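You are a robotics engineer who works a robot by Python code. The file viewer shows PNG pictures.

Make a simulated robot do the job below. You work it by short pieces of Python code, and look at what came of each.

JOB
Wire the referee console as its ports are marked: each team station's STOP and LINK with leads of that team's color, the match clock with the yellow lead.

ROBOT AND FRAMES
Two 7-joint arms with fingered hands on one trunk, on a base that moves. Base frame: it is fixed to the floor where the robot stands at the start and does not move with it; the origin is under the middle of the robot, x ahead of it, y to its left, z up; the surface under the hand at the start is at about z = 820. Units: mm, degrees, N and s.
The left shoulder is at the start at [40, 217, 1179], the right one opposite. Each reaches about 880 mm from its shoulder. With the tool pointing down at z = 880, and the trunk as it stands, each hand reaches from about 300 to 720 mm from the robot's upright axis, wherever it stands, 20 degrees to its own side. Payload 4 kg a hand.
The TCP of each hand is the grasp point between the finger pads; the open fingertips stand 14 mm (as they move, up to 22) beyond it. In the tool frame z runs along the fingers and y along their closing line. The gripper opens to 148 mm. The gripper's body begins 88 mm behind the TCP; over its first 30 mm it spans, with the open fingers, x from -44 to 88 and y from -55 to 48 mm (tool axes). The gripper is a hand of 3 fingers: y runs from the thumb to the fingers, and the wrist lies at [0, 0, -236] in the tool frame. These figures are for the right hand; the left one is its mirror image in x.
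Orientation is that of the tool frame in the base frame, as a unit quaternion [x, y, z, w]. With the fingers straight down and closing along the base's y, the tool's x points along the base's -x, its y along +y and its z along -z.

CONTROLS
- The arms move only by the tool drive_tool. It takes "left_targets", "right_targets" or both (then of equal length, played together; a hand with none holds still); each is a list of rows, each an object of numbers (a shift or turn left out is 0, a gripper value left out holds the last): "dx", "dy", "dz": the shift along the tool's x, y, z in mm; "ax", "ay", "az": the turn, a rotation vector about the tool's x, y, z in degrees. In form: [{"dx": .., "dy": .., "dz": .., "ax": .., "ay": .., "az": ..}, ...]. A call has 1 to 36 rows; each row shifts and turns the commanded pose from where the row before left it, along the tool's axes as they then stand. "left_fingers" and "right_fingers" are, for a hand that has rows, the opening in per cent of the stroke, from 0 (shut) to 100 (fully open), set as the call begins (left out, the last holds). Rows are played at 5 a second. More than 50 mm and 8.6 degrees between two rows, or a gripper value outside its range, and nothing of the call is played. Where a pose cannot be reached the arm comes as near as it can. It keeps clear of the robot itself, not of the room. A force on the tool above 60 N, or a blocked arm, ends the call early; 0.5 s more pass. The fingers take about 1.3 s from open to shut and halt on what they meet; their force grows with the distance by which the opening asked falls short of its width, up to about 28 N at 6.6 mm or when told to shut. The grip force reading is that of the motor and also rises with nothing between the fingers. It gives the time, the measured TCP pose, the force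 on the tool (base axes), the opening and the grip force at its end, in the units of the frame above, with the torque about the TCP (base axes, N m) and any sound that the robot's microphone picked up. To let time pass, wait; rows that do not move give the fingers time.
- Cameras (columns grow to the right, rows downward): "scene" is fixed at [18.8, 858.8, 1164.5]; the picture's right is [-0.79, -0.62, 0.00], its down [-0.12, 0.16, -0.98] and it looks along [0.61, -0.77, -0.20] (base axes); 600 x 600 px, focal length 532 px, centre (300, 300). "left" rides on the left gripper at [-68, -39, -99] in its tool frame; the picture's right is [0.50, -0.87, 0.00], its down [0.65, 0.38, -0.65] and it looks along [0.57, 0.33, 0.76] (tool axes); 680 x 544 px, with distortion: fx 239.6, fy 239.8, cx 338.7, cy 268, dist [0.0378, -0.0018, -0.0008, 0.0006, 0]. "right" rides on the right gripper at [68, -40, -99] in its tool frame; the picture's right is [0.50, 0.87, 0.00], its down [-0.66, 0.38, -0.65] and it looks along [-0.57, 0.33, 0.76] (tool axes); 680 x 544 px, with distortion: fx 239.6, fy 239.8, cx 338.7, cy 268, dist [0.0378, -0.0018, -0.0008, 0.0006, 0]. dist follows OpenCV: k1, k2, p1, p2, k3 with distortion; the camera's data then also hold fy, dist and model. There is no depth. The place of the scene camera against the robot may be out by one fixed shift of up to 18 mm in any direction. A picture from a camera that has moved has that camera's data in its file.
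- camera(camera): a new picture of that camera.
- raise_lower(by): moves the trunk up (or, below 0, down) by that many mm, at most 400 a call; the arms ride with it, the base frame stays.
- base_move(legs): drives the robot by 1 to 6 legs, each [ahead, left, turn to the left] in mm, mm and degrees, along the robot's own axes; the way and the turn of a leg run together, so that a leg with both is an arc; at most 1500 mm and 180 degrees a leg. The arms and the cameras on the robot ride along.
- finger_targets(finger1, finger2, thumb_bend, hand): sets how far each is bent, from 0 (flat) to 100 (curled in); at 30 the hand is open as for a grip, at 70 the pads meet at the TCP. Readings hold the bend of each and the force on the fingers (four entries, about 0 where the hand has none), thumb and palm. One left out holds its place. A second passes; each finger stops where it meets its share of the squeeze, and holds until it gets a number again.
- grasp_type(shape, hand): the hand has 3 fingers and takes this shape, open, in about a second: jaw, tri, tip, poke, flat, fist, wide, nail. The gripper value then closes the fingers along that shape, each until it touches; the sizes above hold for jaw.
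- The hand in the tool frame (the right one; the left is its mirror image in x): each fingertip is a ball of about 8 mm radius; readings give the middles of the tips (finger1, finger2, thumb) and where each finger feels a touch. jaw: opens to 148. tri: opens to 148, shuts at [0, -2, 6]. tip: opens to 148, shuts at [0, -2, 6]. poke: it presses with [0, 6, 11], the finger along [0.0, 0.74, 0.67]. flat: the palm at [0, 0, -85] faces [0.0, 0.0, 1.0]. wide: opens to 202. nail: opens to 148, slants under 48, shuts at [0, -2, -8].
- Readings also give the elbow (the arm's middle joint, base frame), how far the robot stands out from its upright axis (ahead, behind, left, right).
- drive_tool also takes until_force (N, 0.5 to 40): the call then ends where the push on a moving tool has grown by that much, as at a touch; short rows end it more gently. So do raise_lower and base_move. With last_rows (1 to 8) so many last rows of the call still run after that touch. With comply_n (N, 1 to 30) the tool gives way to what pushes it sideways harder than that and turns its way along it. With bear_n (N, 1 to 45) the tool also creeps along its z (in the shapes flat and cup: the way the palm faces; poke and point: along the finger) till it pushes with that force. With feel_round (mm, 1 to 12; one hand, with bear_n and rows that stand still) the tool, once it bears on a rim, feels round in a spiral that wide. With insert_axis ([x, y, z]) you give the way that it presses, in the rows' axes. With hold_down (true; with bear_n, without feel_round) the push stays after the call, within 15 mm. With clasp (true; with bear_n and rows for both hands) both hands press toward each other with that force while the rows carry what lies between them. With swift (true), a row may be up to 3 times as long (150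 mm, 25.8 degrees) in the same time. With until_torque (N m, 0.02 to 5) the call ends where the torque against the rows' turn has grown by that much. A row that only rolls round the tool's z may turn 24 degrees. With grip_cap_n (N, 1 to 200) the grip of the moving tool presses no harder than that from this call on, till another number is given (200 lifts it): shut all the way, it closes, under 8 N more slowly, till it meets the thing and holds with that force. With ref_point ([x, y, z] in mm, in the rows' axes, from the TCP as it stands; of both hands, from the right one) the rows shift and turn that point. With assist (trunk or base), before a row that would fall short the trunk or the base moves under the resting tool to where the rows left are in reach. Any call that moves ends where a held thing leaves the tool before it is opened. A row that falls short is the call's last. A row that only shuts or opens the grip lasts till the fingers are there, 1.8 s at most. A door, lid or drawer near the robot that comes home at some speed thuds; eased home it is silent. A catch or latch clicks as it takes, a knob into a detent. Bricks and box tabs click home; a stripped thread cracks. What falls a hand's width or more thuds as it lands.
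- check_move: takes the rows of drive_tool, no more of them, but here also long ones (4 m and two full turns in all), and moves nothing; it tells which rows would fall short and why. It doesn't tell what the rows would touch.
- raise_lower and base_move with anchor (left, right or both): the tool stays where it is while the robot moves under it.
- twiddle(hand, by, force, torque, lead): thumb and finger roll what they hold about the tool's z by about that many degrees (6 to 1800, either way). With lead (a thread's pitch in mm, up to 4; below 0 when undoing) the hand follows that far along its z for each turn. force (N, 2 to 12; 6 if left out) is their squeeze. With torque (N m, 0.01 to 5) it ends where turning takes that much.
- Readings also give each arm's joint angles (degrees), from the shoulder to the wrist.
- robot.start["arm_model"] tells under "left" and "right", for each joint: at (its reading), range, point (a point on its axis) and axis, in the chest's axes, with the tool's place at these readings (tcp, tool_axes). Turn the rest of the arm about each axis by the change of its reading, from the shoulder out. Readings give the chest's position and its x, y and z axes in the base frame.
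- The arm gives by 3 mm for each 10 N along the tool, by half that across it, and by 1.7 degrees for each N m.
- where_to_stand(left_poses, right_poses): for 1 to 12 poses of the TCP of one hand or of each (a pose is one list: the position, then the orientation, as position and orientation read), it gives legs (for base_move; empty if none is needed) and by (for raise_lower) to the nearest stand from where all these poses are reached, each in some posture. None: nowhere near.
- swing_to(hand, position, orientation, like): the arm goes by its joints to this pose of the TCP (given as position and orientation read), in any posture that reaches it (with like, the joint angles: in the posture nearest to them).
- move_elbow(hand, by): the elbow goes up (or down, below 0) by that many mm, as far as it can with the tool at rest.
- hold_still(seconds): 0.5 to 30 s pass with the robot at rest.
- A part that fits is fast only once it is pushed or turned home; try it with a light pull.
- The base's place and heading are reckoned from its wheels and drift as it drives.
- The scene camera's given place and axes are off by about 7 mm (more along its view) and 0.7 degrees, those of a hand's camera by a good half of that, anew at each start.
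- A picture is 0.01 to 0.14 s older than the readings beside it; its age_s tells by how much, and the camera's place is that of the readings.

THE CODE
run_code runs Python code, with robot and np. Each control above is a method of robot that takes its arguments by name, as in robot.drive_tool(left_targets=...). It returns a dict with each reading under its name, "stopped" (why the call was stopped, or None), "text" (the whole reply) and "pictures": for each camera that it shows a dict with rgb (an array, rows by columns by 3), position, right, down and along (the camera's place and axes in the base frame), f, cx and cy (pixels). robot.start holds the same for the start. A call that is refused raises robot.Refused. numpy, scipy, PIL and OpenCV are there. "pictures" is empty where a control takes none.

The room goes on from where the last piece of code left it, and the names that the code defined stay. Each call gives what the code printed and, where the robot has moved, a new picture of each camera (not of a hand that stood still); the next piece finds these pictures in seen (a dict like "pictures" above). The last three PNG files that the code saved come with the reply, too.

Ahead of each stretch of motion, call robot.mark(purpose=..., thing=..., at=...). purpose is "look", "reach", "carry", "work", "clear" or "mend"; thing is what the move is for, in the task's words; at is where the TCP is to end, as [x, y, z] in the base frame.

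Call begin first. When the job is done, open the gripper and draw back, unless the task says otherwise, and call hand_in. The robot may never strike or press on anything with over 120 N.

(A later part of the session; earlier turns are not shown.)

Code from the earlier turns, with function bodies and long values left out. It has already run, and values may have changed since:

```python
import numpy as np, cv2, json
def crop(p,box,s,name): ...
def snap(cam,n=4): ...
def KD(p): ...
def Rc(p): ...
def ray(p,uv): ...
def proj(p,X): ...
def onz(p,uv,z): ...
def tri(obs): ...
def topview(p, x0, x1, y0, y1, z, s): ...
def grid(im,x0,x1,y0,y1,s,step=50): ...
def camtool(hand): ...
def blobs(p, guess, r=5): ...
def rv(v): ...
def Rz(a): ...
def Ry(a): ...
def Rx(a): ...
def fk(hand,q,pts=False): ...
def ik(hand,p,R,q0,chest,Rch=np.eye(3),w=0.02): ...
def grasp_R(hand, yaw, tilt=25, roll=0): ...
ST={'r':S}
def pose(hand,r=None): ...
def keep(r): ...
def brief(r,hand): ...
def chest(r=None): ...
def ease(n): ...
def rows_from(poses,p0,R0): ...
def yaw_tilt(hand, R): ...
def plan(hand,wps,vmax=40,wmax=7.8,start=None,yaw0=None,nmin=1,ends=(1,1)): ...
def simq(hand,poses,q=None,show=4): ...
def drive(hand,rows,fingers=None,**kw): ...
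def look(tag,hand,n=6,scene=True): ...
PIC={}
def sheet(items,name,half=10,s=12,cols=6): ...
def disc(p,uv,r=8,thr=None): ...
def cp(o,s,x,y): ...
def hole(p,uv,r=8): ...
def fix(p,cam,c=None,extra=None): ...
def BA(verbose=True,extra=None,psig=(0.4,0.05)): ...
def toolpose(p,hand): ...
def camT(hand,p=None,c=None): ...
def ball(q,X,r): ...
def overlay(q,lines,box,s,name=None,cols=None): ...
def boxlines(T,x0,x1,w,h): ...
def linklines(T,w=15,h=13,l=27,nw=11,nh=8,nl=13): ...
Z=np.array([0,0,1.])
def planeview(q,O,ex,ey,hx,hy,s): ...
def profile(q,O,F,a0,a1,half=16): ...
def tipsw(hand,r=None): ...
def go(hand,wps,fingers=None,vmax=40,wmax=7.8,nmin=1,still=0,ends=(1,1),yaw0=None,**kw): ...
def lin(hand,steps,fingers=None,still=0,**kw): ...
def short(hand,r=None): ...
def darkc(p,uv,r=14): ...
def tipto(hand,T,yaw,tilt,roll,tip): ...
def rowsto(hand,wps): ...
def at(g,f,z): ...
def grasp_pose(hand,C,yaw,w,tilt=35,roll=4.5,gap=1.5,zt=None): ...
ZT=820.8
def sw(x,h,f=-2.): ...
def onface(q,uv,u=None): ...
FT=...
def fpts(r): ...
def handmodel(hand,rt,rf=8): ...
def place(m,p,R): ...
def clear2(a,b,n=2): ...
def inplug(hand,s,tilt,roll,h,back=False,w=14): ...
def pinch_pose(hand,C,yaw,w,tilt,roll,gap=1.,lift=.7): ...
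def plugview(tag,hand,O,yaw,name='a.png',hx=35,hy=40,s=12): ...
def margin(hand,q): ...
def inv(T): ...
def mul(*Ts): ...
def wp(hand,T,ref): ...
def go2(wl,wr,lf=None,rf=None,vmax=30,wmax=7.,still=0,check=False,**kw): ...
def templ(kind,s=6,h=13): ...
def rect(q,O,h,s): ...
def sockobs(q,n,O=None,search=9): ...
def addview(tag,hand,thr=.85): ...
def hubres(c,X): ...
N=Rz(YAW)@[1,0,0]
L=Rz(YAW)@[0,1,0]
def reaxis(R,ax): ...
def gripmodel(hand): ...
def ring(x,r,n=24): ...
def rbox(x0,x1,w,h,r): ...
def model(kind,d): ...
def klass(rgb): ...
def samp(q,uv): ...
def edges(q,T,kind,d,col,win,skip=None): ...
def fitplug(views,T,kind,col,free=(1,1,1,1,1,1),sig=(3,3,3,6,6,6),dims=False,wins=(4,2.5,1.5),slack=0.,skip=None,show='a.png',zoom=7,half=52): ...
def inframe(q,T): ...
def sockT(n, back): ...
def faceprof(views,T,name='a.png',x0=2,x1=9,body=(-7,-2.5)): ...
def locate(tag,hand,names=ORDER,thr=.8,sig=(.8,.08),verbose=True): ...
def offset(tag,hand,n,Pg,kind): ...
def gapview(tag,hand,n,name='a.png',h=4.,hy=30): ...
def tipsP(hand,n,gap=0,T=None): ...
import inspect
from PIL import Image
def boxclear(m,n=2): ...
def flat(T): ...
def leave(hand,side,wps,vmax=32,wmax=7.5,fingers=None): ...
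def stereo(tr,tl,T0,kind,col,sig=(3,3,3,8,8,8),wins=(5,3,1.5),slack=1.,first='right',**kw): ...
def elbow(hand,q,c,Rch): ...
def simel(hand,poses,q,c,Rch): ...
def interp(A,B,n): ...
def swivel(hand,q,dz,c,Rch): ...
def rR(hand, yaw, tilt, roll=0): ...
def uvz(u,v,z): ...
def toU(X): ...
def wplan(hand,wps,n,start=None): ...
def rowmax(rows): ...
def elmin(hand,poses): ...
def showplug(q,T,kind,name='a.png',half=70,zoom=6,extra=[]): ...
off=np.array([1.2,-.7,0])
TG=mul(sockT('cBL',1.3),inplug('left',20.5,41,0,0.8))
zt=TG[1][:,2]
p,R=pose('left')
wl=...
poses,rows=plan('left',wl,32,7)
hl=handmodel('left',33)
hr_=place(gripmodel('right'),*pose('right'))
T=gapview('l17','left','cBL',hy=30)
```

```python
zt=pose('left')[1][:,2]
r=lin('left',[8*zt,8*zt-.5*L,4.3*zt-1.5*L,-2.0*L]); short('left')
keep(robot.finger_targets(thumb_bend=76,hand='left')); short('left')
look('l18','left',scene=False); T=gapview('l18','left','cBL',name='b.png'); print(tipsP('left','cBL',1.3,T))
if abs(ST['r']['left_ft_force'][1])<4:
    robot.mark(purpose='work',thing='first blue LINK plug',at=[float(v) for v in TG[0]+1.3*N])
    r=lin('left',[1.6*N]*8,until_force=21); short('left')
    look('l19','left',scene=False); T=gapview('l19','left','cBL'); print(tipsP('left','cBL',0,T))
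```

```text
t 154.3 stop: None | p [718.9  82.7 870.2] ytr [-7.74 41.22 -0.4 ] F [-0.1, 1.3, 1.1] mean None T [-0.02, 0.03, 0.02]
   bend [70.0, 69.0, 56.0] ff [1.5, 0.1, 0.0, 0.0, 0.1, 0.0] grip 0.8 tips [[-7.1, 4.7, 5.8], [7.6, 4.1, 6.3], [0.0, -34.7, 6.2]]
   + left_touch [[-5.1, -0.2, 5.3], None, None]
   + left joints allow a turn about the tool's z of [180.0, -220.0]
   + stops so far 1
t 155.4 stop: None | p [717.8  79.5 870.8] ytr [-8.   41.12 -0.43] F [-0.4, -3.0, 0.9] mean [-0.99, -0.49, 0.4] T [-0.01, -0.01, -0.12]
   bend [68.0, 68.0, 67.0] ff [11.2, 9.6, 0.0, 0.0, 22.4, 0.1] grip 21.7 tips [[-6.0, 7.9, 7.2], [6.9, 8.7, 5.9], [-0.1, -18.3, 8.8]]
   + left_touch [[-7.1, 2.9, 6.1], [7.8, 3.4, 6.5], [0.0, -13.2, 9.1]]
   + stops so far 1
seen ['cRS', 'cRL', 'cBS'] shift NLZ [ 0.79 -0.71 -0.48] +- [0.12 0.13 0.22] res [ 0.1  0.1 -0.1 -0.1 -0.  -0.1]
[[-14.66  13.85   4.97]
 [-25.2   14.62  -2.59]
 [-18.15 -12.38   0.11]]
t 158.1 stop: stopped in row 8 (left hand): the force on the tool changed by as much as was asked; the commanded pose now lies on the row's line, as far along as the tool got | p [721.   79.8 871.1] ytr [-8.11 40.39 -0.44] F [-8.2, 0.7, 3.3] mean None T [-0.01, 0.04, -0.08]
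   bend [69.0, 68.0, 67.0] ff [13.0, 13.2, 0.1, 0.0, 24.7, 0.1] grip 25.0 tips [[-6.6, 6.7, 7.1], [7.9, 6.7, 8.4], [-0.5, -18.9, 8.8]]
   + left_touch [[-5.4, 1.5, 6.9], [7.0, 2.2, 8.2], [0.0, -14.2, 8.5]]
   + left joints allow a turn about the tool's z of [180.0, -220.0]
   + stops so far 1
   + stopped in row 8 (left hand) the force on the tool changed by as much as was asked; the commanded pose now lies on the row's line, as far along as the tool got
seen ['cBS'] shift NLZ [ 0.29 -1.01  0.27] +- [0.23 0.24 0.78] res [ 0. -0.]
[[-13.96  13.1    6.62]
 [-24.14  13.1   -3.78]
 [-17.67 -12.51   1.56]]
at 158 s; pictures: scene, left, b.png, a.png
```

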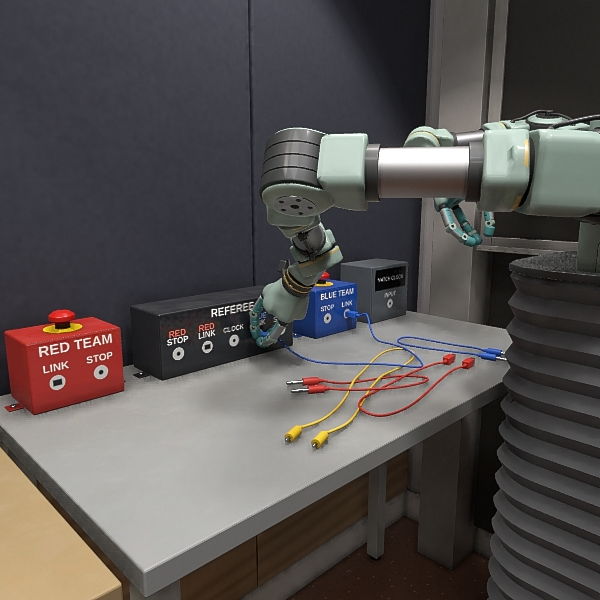

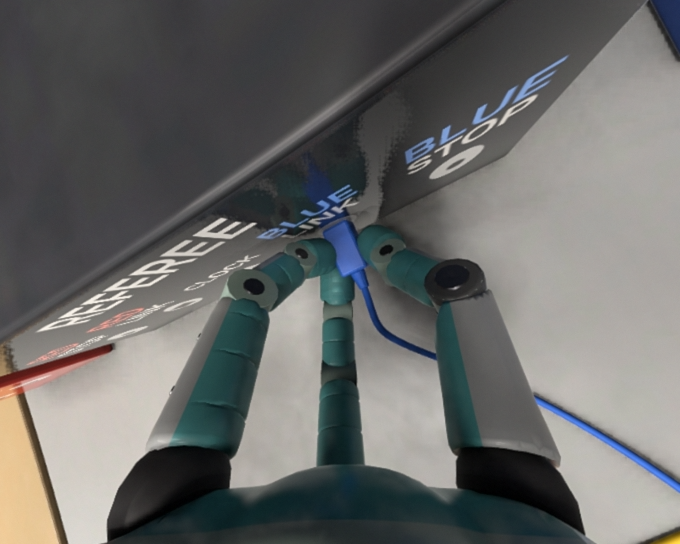

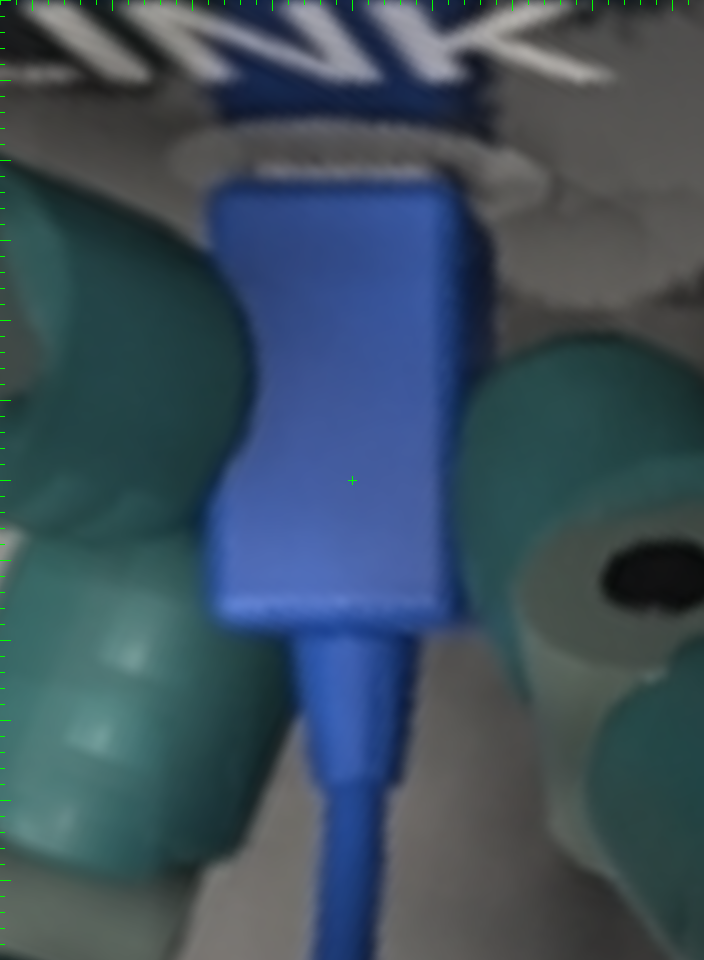

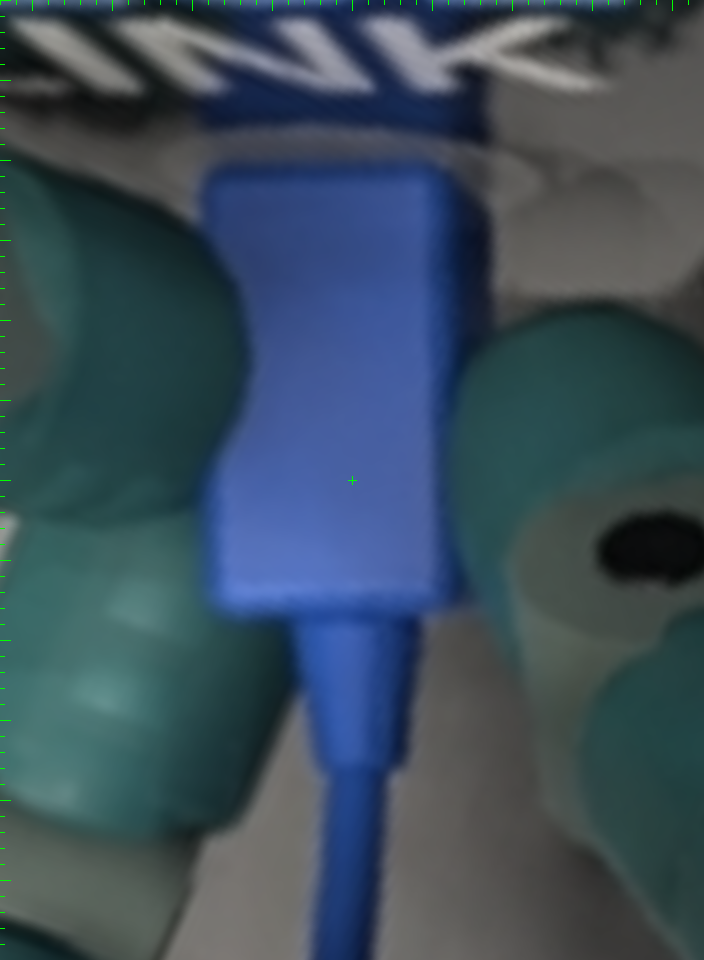

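```python
robot.mark(purpose='clear',thing='first blue LINK plug',at=[float(v) for v in uvz(570,240,990)])
r=lin('left',[-3.5*N]); keep(robot.finger_targets(finger1=66,finger2=66,thumb_bend=59,hand='left')); short('left')
p,R=pose('left')
wl=[(p+2*L-25*R[:,2],*yaw_tilt('left',R)),(p+20*L-75*R[:,2],-8,36,-8),(uvz(570,240,990),-10,24,-35)]
r=leave('left',1.5*L-3*R[:,2],wl); short('left')
look('l20','left'); gapview('l20','left','cBL',name='b.png')
look('r11','right',scene=False); q=fix(PIC['r11']['right'],'right')
Image.fromarray(grid(topview(q,280,620,-330,-60,ZT+6,3),280,620,-330,-60,3)).save('a.png')
```

```text
t 160.3 stop: None | p [719.8  80.9 869.5] ytr [-7.6  41.11 -0.34] F [0.0, 0.2, 0.0] mean [-0.37, -0.19, 0.0] T [-0.01, -0.01, -0.02]
   bend [66.0, 66.0, 59.0] ff [0.3, 0.2, 0.0, 0.1, 0.0, 0.0] grip 0.4 tips [[-13.2, 8.2, 7.6], [13.4, 7.9, 6.1], [0.4, -29.3, 6.1]]
   + stops so far 1
t 163.0 stop: None | p [596.5 162.6 991.8] ytr [-10.12  24.04 -34.93] F [0.3, 0.3, -1.2] mean None T [-0.02, -0.02, 0.01]
   bend [66.0, 66.0, 60.0] ff [0.1, 0.1, 0.1, 0.0, 0.1, 0.0] grip 0.0 tips [[-13.9, 8.4, 5.8], [13.4, 7.9, 6.1], [0.7, -27.8, 6.0]]
   + left joints allow a turn about the tool's z of [100.0, -250.0]
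   + stops so far 1
seen ['cRS', 'cRL', 'cC', 'cBS', 'BS'] shift NLZ [ 0.54 -0.67  0.46] +- [0.26 0.28 0.33] res [ 0.  -0.  -0.  -0.1 -0.   0.  -0.1  0.   0.1 -0. ]
at 163 s; pictures: scene, left, b.png, a.png
```

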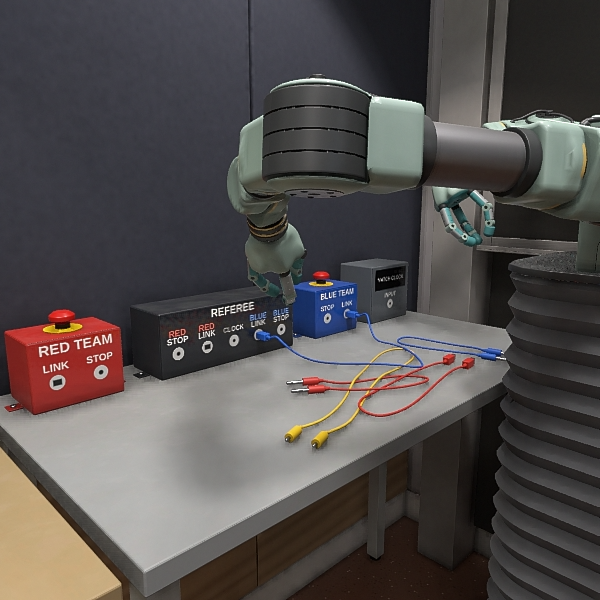

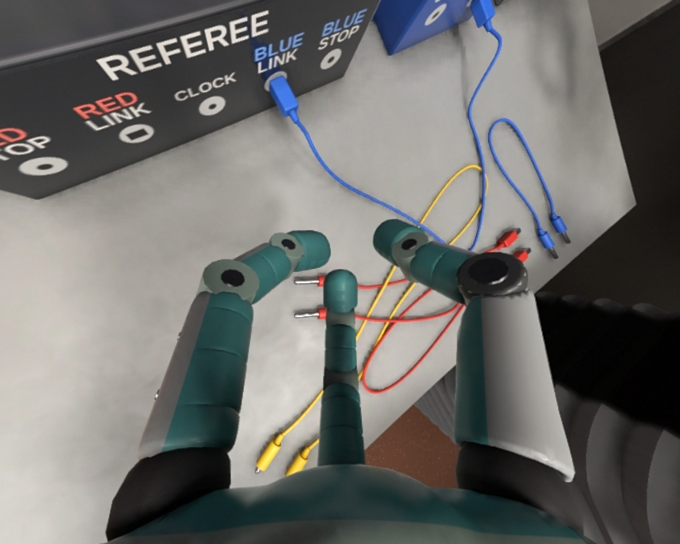

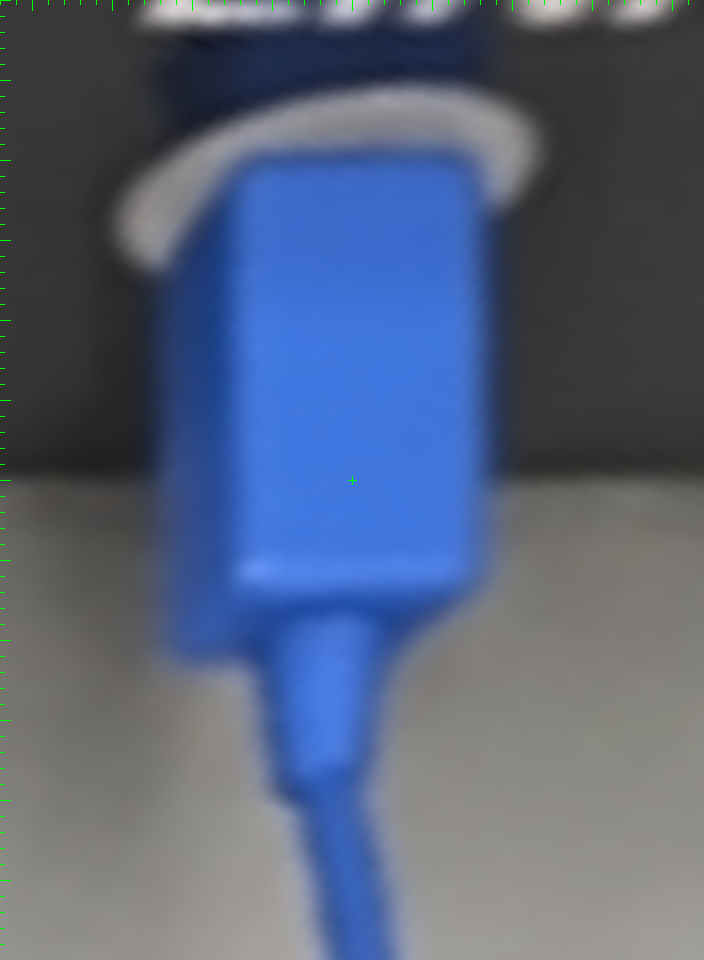

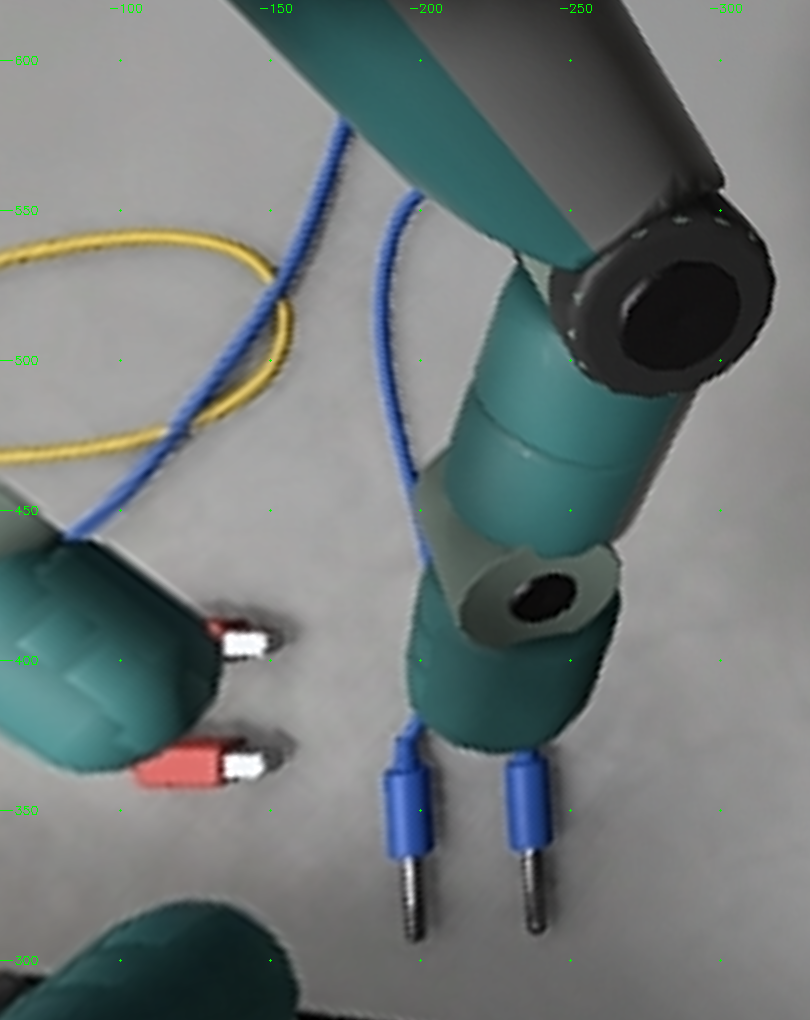

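```python
src=inspect.getsource(handmodel).replace("def handmodel(hand,rt,rf=8):","def hm3(hand,r1,r2,rt):").replace("np.array([.866,.5,0]),rf)","np.array([.866,.5,0]),r1 if hand=='right' else r2)").replace("np.array([-.866,.5,0]),rf)","np.array([-.866,.5,0]),r2 if hand=='right' else r1)")
exec(src)
print(FT)
def rmid(hand,r):
    sx=1 if hand=='right' else -1
    return np.array([-.433*sx*r,-.25*r,6.])
def round_pose(hand,C,yaw,tilt,ro=19,lift=.6,rc=15.2):
    R=rR(hand,yaw,tilt); P_=np.array([C[0],C[1],0])-R@rmid(hand,rc)
    m,l=hm3(hand,9,ro,ro); k=np.array(['nail' in a for a in l]); P_[2]=ZT-((m[k,:3]@R.T)[:,2]-.8).min()+lift
    return P_,R
q=fix(PIC['r11']['right'],'right')
JB,d=fitplug([q],(np.array([336.5,-237,ZT+6.5]),Rz(184)),'J',1,free=(1,1,0,0,0,1),dims=True,wins=(3,2,1.5),half=30,zoom=12); print(JB[0],d)
for tilt in(34,38,42):
    P_,R_=round_pose('right',JB[0]-21.5*JB[1][:,0],184,tilt); Pg_=mul(inv((P_,R_)),JB); m=place(hm3('right',9,15.2,15.2),P_,R_)
    pts=(m[0][:,:3]-JB[0])@JB[1]; k=[i for i,a in enumerate(m[1]) if a.startswith('f+')]
    D=[np.hypot(pts[i,1],pts[i,2])-m[0][i,3]-(6.5 if pts[i,0]<0 else 3.2) for i in k]
    print(tilt,P_[2]-ZT,'pad height',(P_+R_@rmid('right',15.2))[2]-ZT,'f1 to plug',round(min(D),1),m[1][k[int(np.argmin(D))]],boxclear(place(hm3('right',9,15.2,15.2),*mul(sockT('BS',0),inv(Pg_))),3),boxclear(place(hm3('right',9,15.2,15.2),*mul(sockT('CK',0),inv(Pg_))),1))
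```

```text
{8: [(8, 6), (24, -10.5), (40, -40)], 21: [(21, 9), (31, -13), (52, -41)], 23: [(23, 6.4), (33.4, -15.6), (54.8, -42.3)], 33.6: [(33.6, 5.8), (42.8, -16.3), (61.2, -45)], 82: [(82, 6), (78.3, -18), (68, -49.5)]}
fit n [59] rms px 0.45 d [-2.64  1.35 -0.   -0.    0.    2.42] +- [1.31 0.13 0.   0.   0.   0.38] dims [13.55 29.4  10.35 29.08]
[ 339.23 -238.16  827.3 ] [13.55 29.4  10.35 29.08]
34 23.566648865604975 pad height 14.342650862321875 f1 to plug 1.7 f+nail [(-4.1, 'blue', 'f+1'), (36.9, 'btnB', 'f+1'), (52.1, 'con', 'cam')] [(-4.0, 'clk', 'f+1')]
38 23.627121074604247 pad height 14.22013228059734 f1 to plug 2.9 f+nail [(-1.8, 'blue', 'f+1'), (38.9, 'btnB', 'f+1'), (55.6, 'con', 'cam')] [(-1.8, 'clk', 'f+1')]
42 23.57930498399037 pad height 14.035155303076976 f1 to plug 3.9 f+nail [(0.5, 'blue', 'f+1'), (41.0, 'btnB', 'f+1'), (59.4, 'con', 'cam')] [(0.6, 'clk', 'f+1')]
at 163 s; pictures: a.png
```

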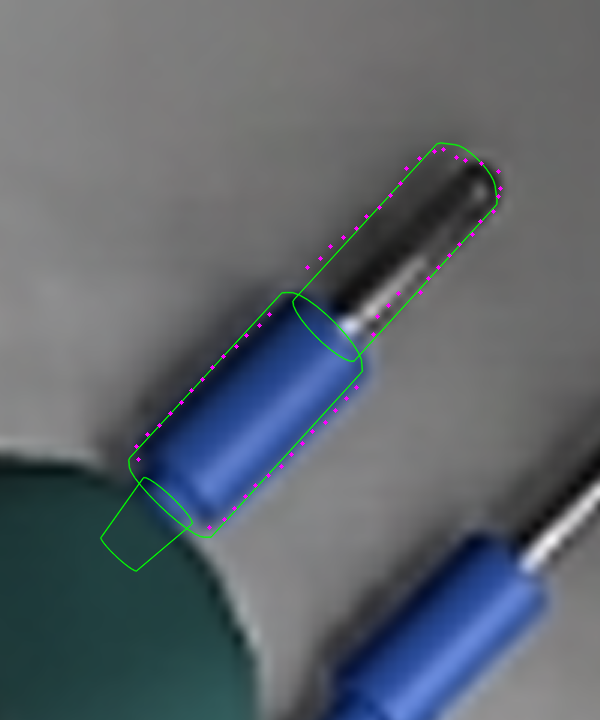

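```python
FT.pop(21,None); FT[15.5]=[(15.5,6),(28.5,-13.3),(47.7,-41.3)]
TILT=48
JB=(np.array([336.5,-237.5,ZT+6.5]),Rz(184))
for tilt in(42,48,54):
    P_,R_=round_pose('right',JB[0]-22.5*JB[1][:,0],184,tilt); Pg_=mul(inv((P_,R_)),JB); m=place(hm3('right',9,19,19),P_,R_)
    zz=m[0][:,2]-m[0][:,3]-ZT; low={a:round(zz[m[1]==a].min(),1) for a in('f-0','f-1','f-2','th1','palm','wrist','cam')}
    print(tilt,round(P_[2]-ZT,1),'pad height',round((P_+R_@rmid('right',15.2))[2]-ZT,1),low,boxclear(place(hm3('right',9,15.2,15.2),*mul(sockT('BS',0),inv(Pg_))),1))
P_,R_=round_pose('right',JB[0]-22.5*JB[1][:,0],184,TILT); Pg_=mul(inv((P_,R_)),JB)
Wr=lambda T:(T[0]-236*T[1][:,2],T[1])
Ph=(P_+30*Z-12*R_[:,2],R_)
pr,rr=wplan('right',[Wr(Ph)],9); print(rowmax(rr),elmin('right',pr+[(P_,R_)]))
Ti=mul(sockT('BS',45),inv(Pg_))
p2,r2=wplan('right',[(Wr(Ph)[0],R_),(uvz(560,-90,1085),rR('right',-100,35)),Wr(Ti)],26,start=(P_,R_))
print(rowmax(r2),elmin('right',pr+[(P_,R_)]+p2)); print([toU(a[0]).round() for a in p2[::3]])
print(robot.check_move(right_targets=rows_from(pr+[(P_,R_)]+p2,*pose('right')))['text'][:300])
```

```text
42 21.7 pad height 12.2 {'f-0': np.float64(4.0), 'f-1': np.float64(13.6), 'f-2': np.float64(26.2), 'th1': np.float64(13.6), 'palm': np.float64(48.6), 'wrist': np.float64(90.8), 'cam': np.float64(103.0)} [(1.6, 'blue', 'f+1')]
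48 21.6 pad height 12.0 {'f-0': np.float64(3.6), 'f-1': np.float64(11.3), 'f-2': np.float64(21.1), 'th1': np.float64(11.3), 'palm': np.float64(37.8), 'wrist': np.float64(80.3), 'cam': np.float64(97.7)} [(4.7, 'blue', 'f+nail')]
54 21.3 pad height 11.6 {'f-0': np.float64(3.2), 'f-1': np.float64(8.8), 'f-2': np.float64(15.7), 'th1': np.float64(8.8), 'palm': np.float64(26.5), 'wrist': np.float64(68.6), 'cam': np.float64(91.3)} [(5.4, 'blue', 'f+nail')]
(np.float64(25.0), np.float64(1.5)) ([-409, -408, -406, -402, -397, -392, -385, -377, -372, -371], array([  81.,   21., -109.,   84., -101.,  122.,   67.]), np.float64(0.0), 26)
(np.float64(24.5), np.float64(9.4)) ([-409, -408, -406, -402, -397, -392, -385, -377, -372, -371, -372, -372, -371, -367, -361, -354, -345, -336, -326, -318, -310, -303, -297, -292, -287, -283, -279, -276, -272, -268, -264, -260, -256, -252, -248, -245], array([ 101.,   -0., -133.,   95., -158.,   71.,  -16.]), np.float64(0.0), 6)
[array([ 392., -185.,  865.]), array([ 403., -194.,  896.]), array([ 436., -217.,  901.]), array([ 496., -231.,  896.]), array([ 568., -222.,  891.]), array([ 621., -195.,  892.]), array([ 654., -158.,  894.]), array([ 668., -112.,  892.]), array([664., -55., 883.])]
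every row is in reach
right fingertips at the last pose, as now bent (base frame): [[668.0, -135.0, 892.0], [645.0, -150.0, 869.0], [649.0, -111.0, 868.0]]
at 163 s; pictures: scene
```

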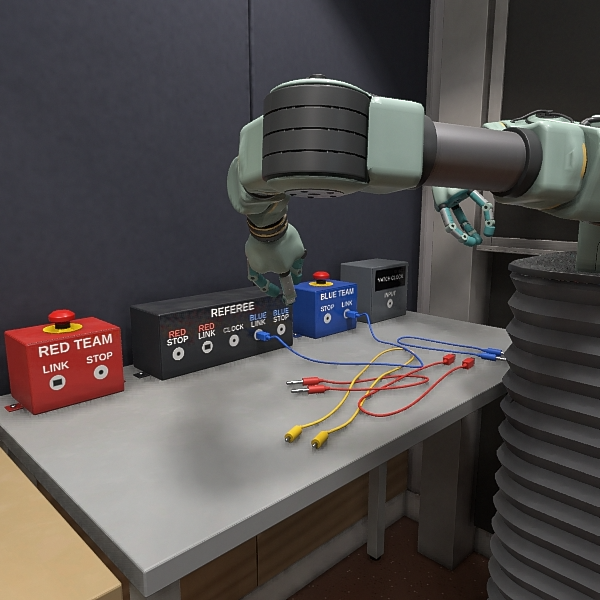

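```python
robot.mark(purpose='reach',thing='first blue STOP plug',at=[float(v) for v in P_])
pr,rr=wplan('right',[Wr(Ph)],8)
r=drive('right',rr); short('right'); print(toU(r['right_elbow']))
keep(robot.finger_targets(finger1=70,finger2=64,thumb_bend=64,hand='right')); short('right')
look('r12','right'); look('l21','left',scene=False)
plugview('r12','right',JB[0],184,name='b.png',hx=35,hy=48,s=10)
```

```text
t 166.0 stop: None | p [ 367.9 -236.3  879.9] ytr [-155.15   43.73  -21.83] F [-0.3, 0.6, -0.6] mean None T [-0.01, -0.03, 0.05]
   bend [63.0, 63.0, 62.0] ff [0.1, 0.0, 0.0, 0.0, 0.0, 0.0] grip 0.1 tips [[18.2, 9.2, 5.1], [-17.7, 9.6, 6.2], [-0.4, -24.9, 6.5]]
   + right joints allow a turn about the tool's z of [120.0, -240.0]
   + stops so far 1
[ 428.89 -377.04 1134.4 ]
t 166.9 stop: None | p [ 368.  -236.6  879.9] ytr [-155.15   43.73  -21.83] F [-0.8, 0.1, 0.3] mean [0.04, 0.17, -0.18] T [-0.01, -0.01, 0.02]
   bend [70.0, 64.0, 65.0] ff [0.1, 0.1, 0.1, 0.0, 0.0, 0.1] grip 0.0 tips [[7.2, 4.0, 6.8], [-17.0, 9.0, 5.6], [0.4, -19.4, 6.7]]
   + stops so far 1
at 167 s; pictures: scene, right, b.png
```

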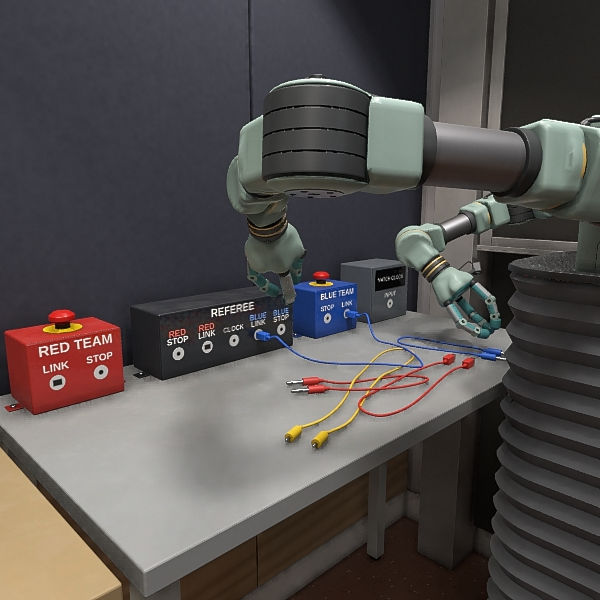

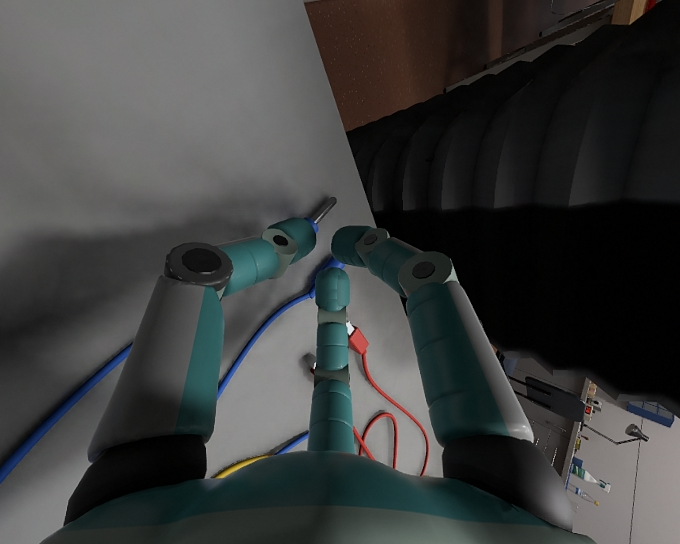

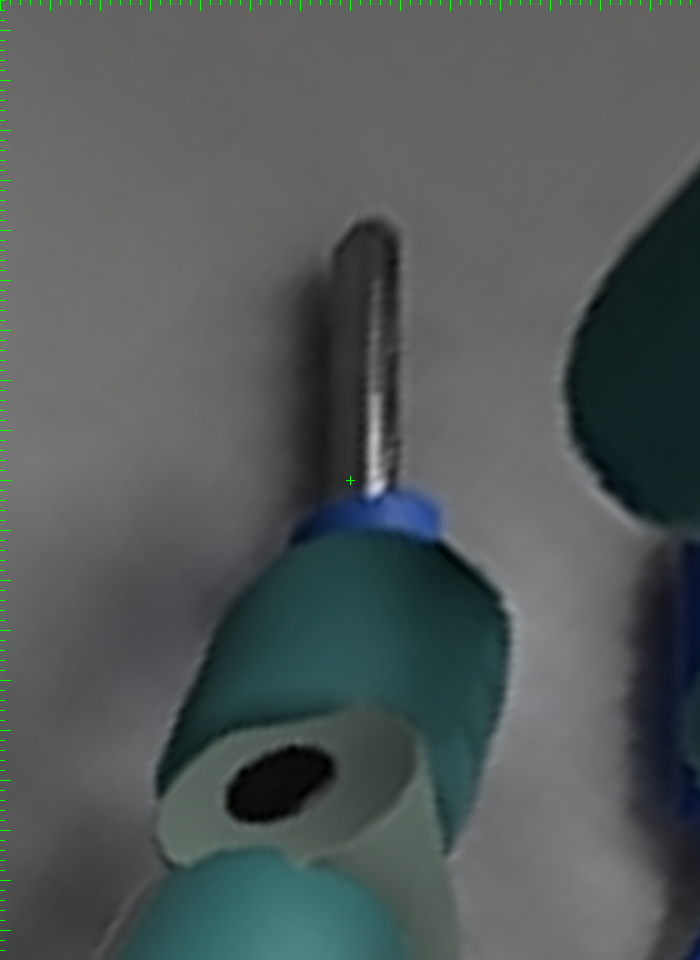

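```python
JB=(JB[0]-3.5*JB[1][:,0]-1.7*JB[1][:,1],JB[1])
P_,R_=round_pose('right',JB[0]-22.5*JB[1][:,0],184,TILT); print(P_)
p,R=pose('right'); d=P_+9*Z-p
r=drive('right',rows_from([(p+d*np.array([.45,.45,.3]),R_),(p+d*np.array([.9,.9,.7]),R_),(p+d,R_)],p,R)); short('right')
look('r13','right',scene=False); plugview('r13','right',JB[0],184,name='a.png',hx=35,hy=48,s=10); print(((tipsw('right')-JB[0])@JB[1]))
```

```text
[ 361.69 -234.03  842.43]
t 168.0 stop: None | p [ 361.6 -233.6  852.7] ytr [-154.36   43.78  -21.81] F [0.0, -0.2, -0.5] mean None T [0.0, -0.02, 0.02]
   bend [70.0, 64.0, 65.0] ff [0.0, 0.0, 0.0, 0.0, 0.0, 0.0] grip 0.0 tips [[7.2, 4.0, 6.8], [-17.0, 9.0, 5.6], [0.4, -19.4, 6.7]]
   + right joints allow a turn about the tool's z of [120.0, -240.0]
   + stops so far 1
[[-11.25  -0.22  26.95]
 [-24.37 -16.76  14.07]
 [-23.25  16.54  13.96]]
at 168 s; pictures: scene, right, a.png
```

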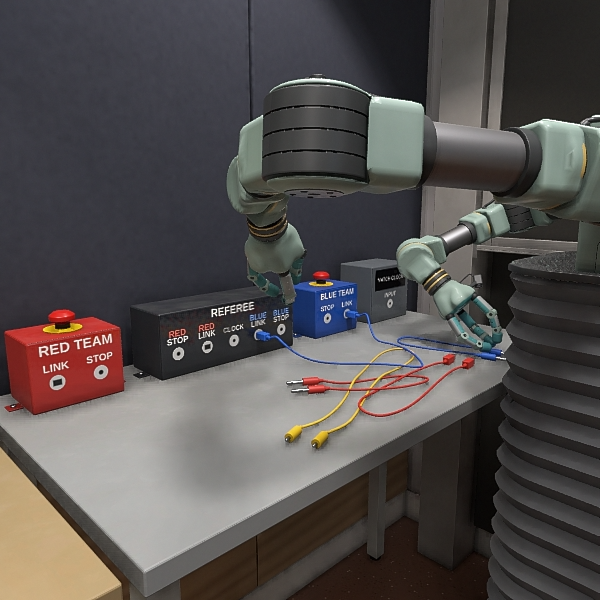

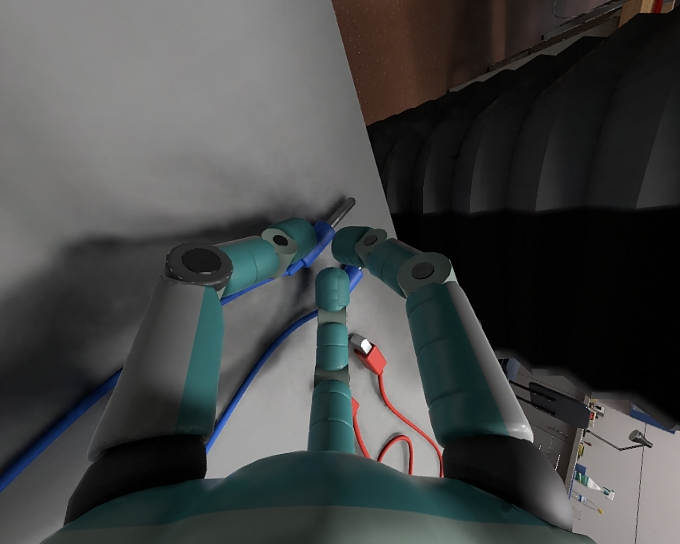

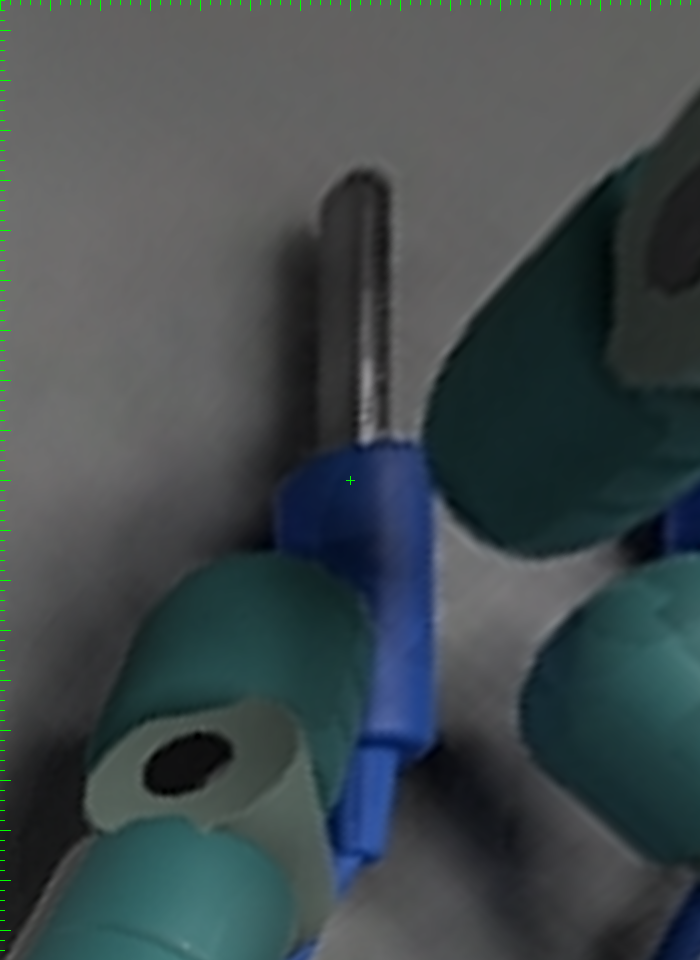

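```python
F_,S_=JB[1][:,0],JB[1][:,1]
r=lin('right',[-4*Z+.5*F_-.4*S_,-3*Z,-2*Z,-1.5*Z,-1.5*Z,-1.5*Z,-1*Z],until_force=2); short('right'); print(((tipsw('right')-JB[0])@JB[1]))
look('r14','right',scene=False); plugview('r14','right',JB[0],184,name='a.png',hx=35,hy=48,s=10)
```

```text
t 169.9 stop: stopped in row 7 (right hand): the force on the tool changed by as much as was asked; the commanded pose now lies on the row's line, as far along as the tool got | p [ 362.5 -233.   841.4] ytr [-154.55   43.86  -21.64] F [-0.5, 0.2, 1.7] mean None T [-0.01, 0.0, 0.03]
   bend [70.0, 64.0, 63.0] ff [0.0, 0.0, 0.0, 0.0, 1.4, 0.0] grip 0.2 tips [[7.2, 4.0, 6.8], [-15.7, 10.1, 5.9], [0.0, -20.9, 5.0]]
   + right_touch [None, None, [-5.1, -21.7, 13.8]]
   + right joints allow a turn about the tool's z of [120.0, -240.0]
   + stops so far 1
   + stopped in row 7 (right hand) the force on the tool changed by as much as was asked; the commanded pose now lies on the row's line, as far along as the tool got
[[-12.19  -0.78  15.65]
 [-24.01 -17.55   3.76]
 [-26.15  17.14   3.04]]
at 171 s; pictures: scene, right, a.png
```

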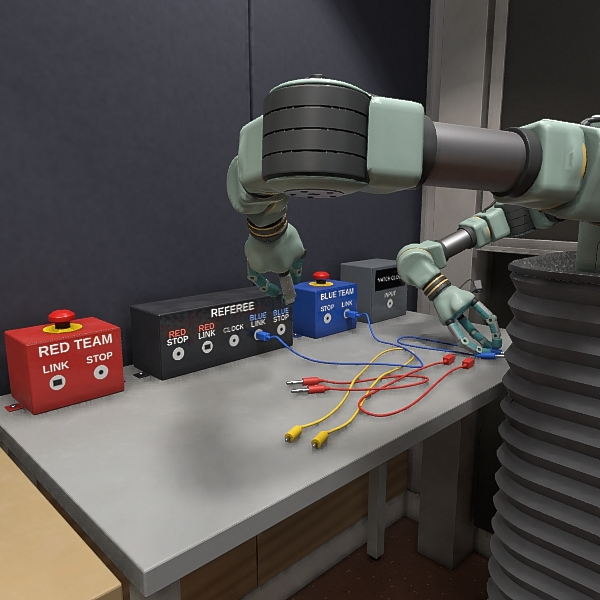

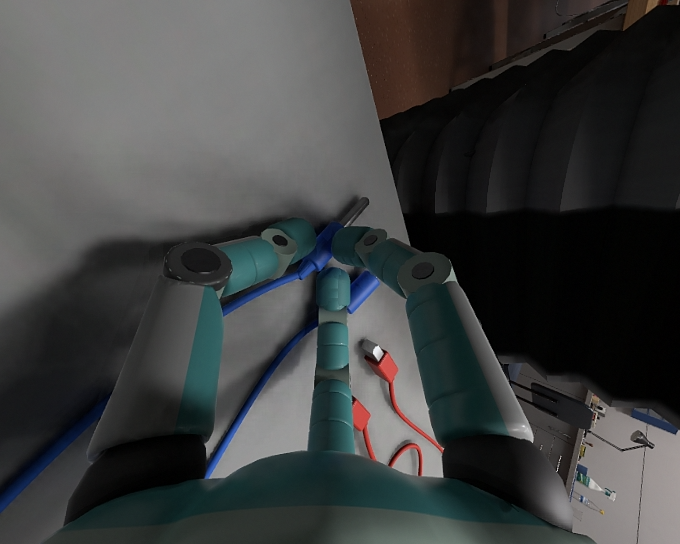

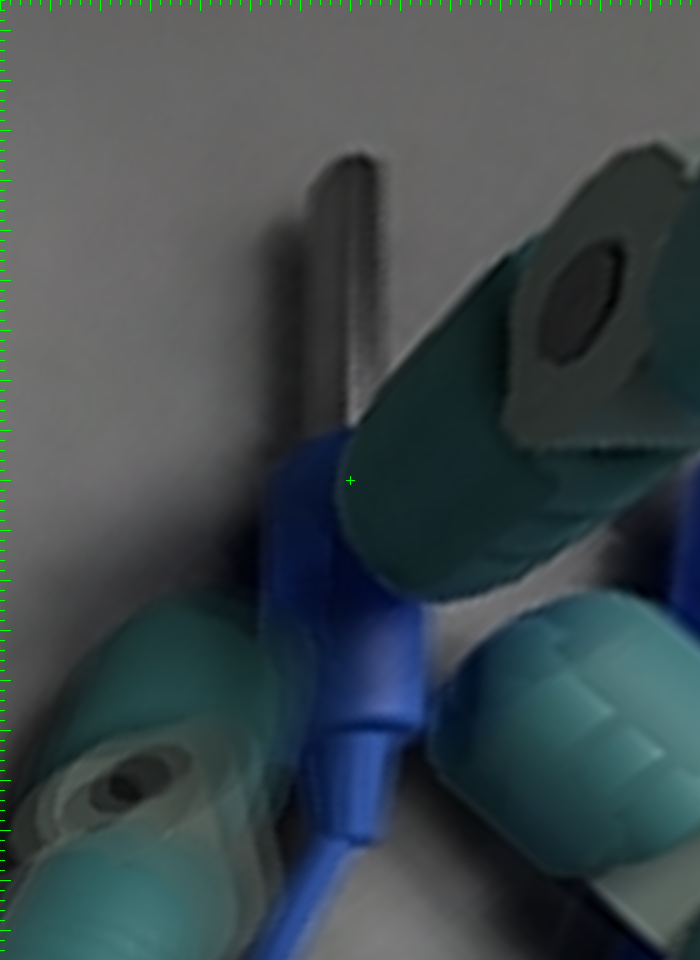

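```python
keep(robot.finger_targets(finger2=66,thumb_bend=66,hand='right')); short('right'); print(((tipsw('right')-JB[0])@JB[1]))
look('r15','right',scene=False); plugview('r15','right',JB[0],184,name='a.png',hx=35,hy=48,s=10)
```

```text
t 173.0 stop: None | p [ 361.  -234.6  841. ] ytr [-154.36   43.78  -21.81] F [-0.8, 0.1, -0.2] mean [-0.1, -0.08, 0.17] T [-0.02, 0.0, -0.04]
   bend [70.0, 66.0, 66.0] ff [0.1, 1.1, 0.1, 0.0, 1.2, 0.0] grip 1.5 tips [[7.2, 4.0, 6.8], [-12.9, 8.4, 6.0], [-0.1, -15.8, 6.5]]
   + right_touch [None, [-11.0, 0.9, 6.9], [-4.0, -11.4, 7.1]]
   + stops so far 1
[[-10.58   0.74  15.25]
 [-21.25 -13.22   4.51]
 [-21.79  14.14   3.41]]
at 173 s; pictures: scene, right, a.png
```

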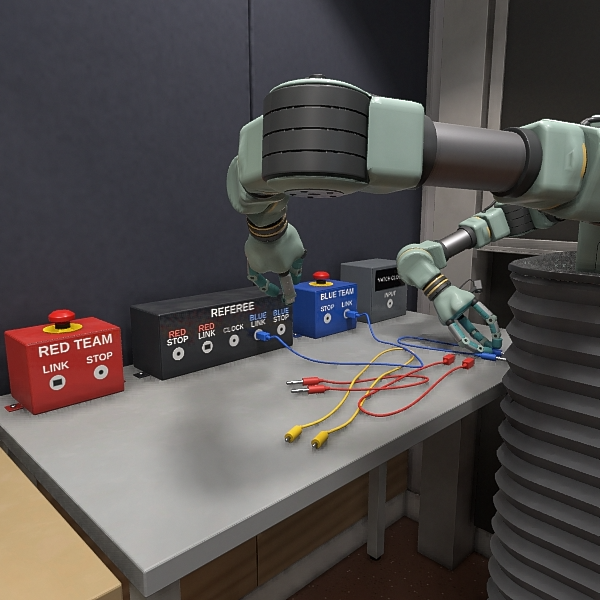

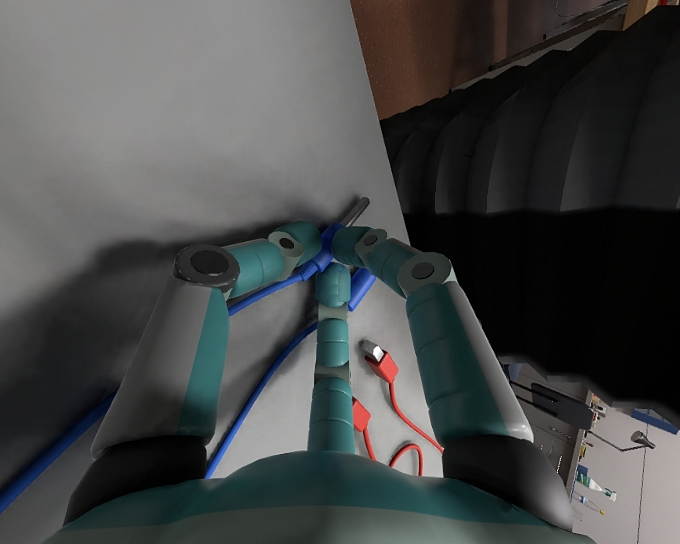

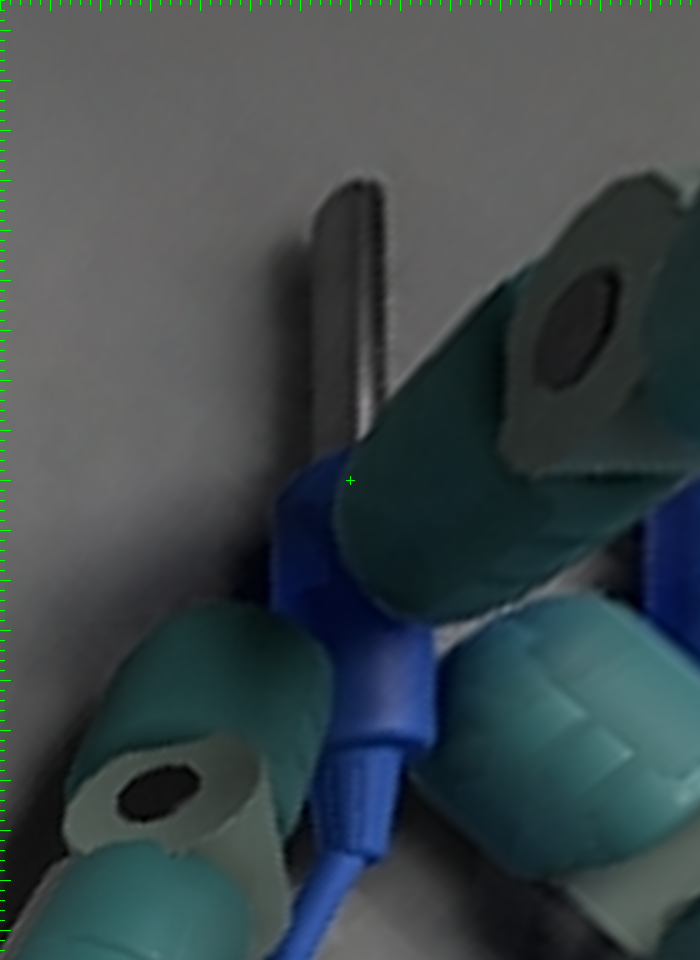

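```python
keep(robot.finger_targets(finger2=76,thumb_bend=69,hand='right')); short('right'); print(((tipsw('right')-JB[0])@JB[1]))
look('r16','right',scene=False); plugview('r16','right',JB[0],184,name='a.png',hx=35,hy=48,s=10)
```

```text
t 174.4 stop: None | p [ 361.  -234.6  840.9] ytr [-154.36   43.78  -21.81] F [-0.8, -0.2, -0.1] mean [0.13, -0.08, 0.07] T [0.0, -0.03, 0.01]
   bend [70.0, 72.0, 64.0] ff [0.1, 6.6, 0.0, 0.0, 4.9, 0.0] grip 5.9 tips [[8.1, 2.1, 5.9], [-4.7, 5.9, 1.5], [0.0, -15.8, 4.6]]
   + right_touch [None, [-3.5, 2.4, 6.9], [-3.1, -11.6, 6.4]]
   + stops so far 1
[[-11.38   2.83  15.63]
 [-20.72  -6.94  11.77]
 [-23.14  14.18   4.65]]
at 175 s; pictures: scene, right, a.png
```

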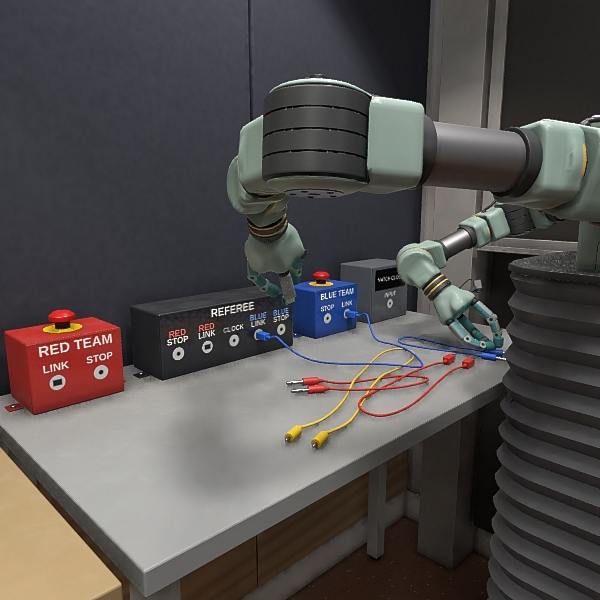

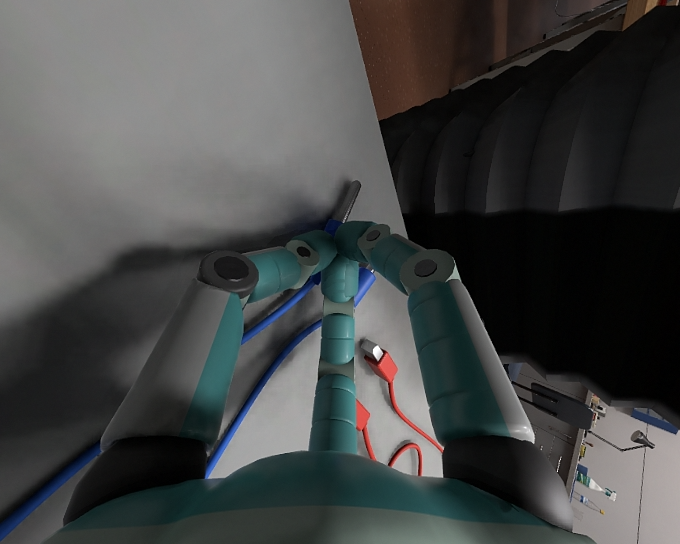

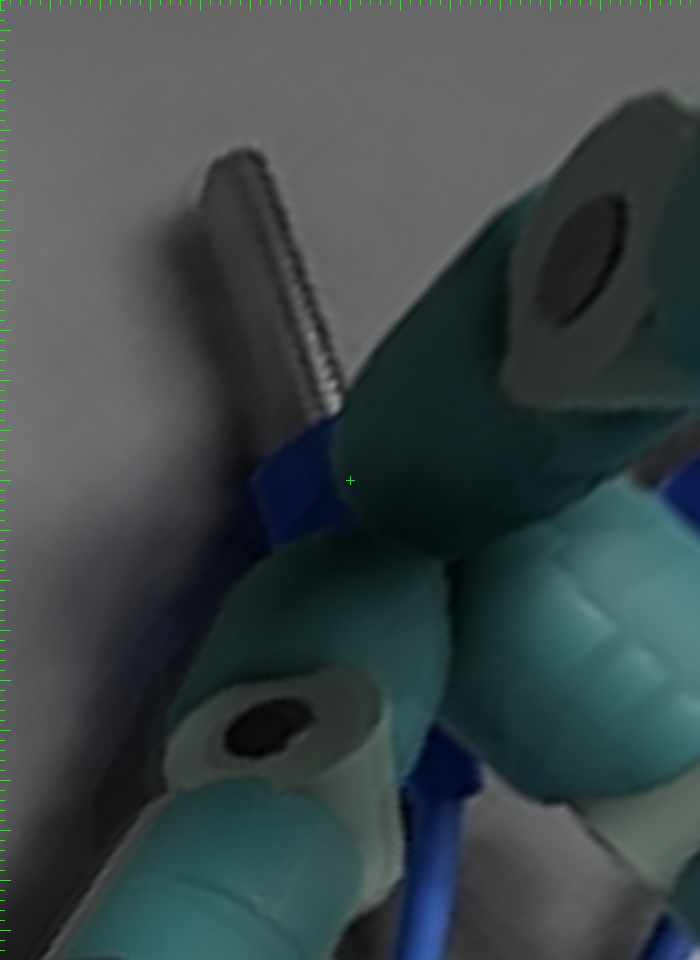

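```python
keep(robot.hold_still(seconds=.5)); short('right'); print(((tipsw('right')-JB[0])@JB[1]))
look('r17','right'); crop(PIC['r17']['right'],(260,160,420,320),6,'a.png'); crop(PIC['r17']['scene'],(440,300,520,380),12,'b.png')
look('l22','left',scene=False); uv_=proj(fix(PIC['l22']['left'],'left'),JB[0])[0]; crop(PIC['l22']['left'],(int(uv_[0])-50,int(uv_[1])-60,int(uv_[0])+50,int(uv_[1])+40),9,'c.png')
```

```text
t 175.5 stop: None | p [ 361.3 -234.2  841.6] ytr [-154.59   43.84  -21.74] F [0.0, -0.8, 2.2] mean [0.02, -0.33, 2.6] T [0.03, 0.02, -0.01]
   bend [68.0, 73.0, 70.0] ff [0.0, 0.0, 0.0, 0.1, 0.0, 0.0] grip 0.0 tips [[10.1, 3.6, 7.9], [-1.6, 5.5, -0.6], [0.3, -5.9, 3.6]]
   + stops so far 1
[[ -8.55   2.13  16.84]
 [-20.97  -5.42  15.71]
 [-20.62   5.41   9.9 ]]
at 175 s; pictures: scene, a.png, b.png, c.png
```

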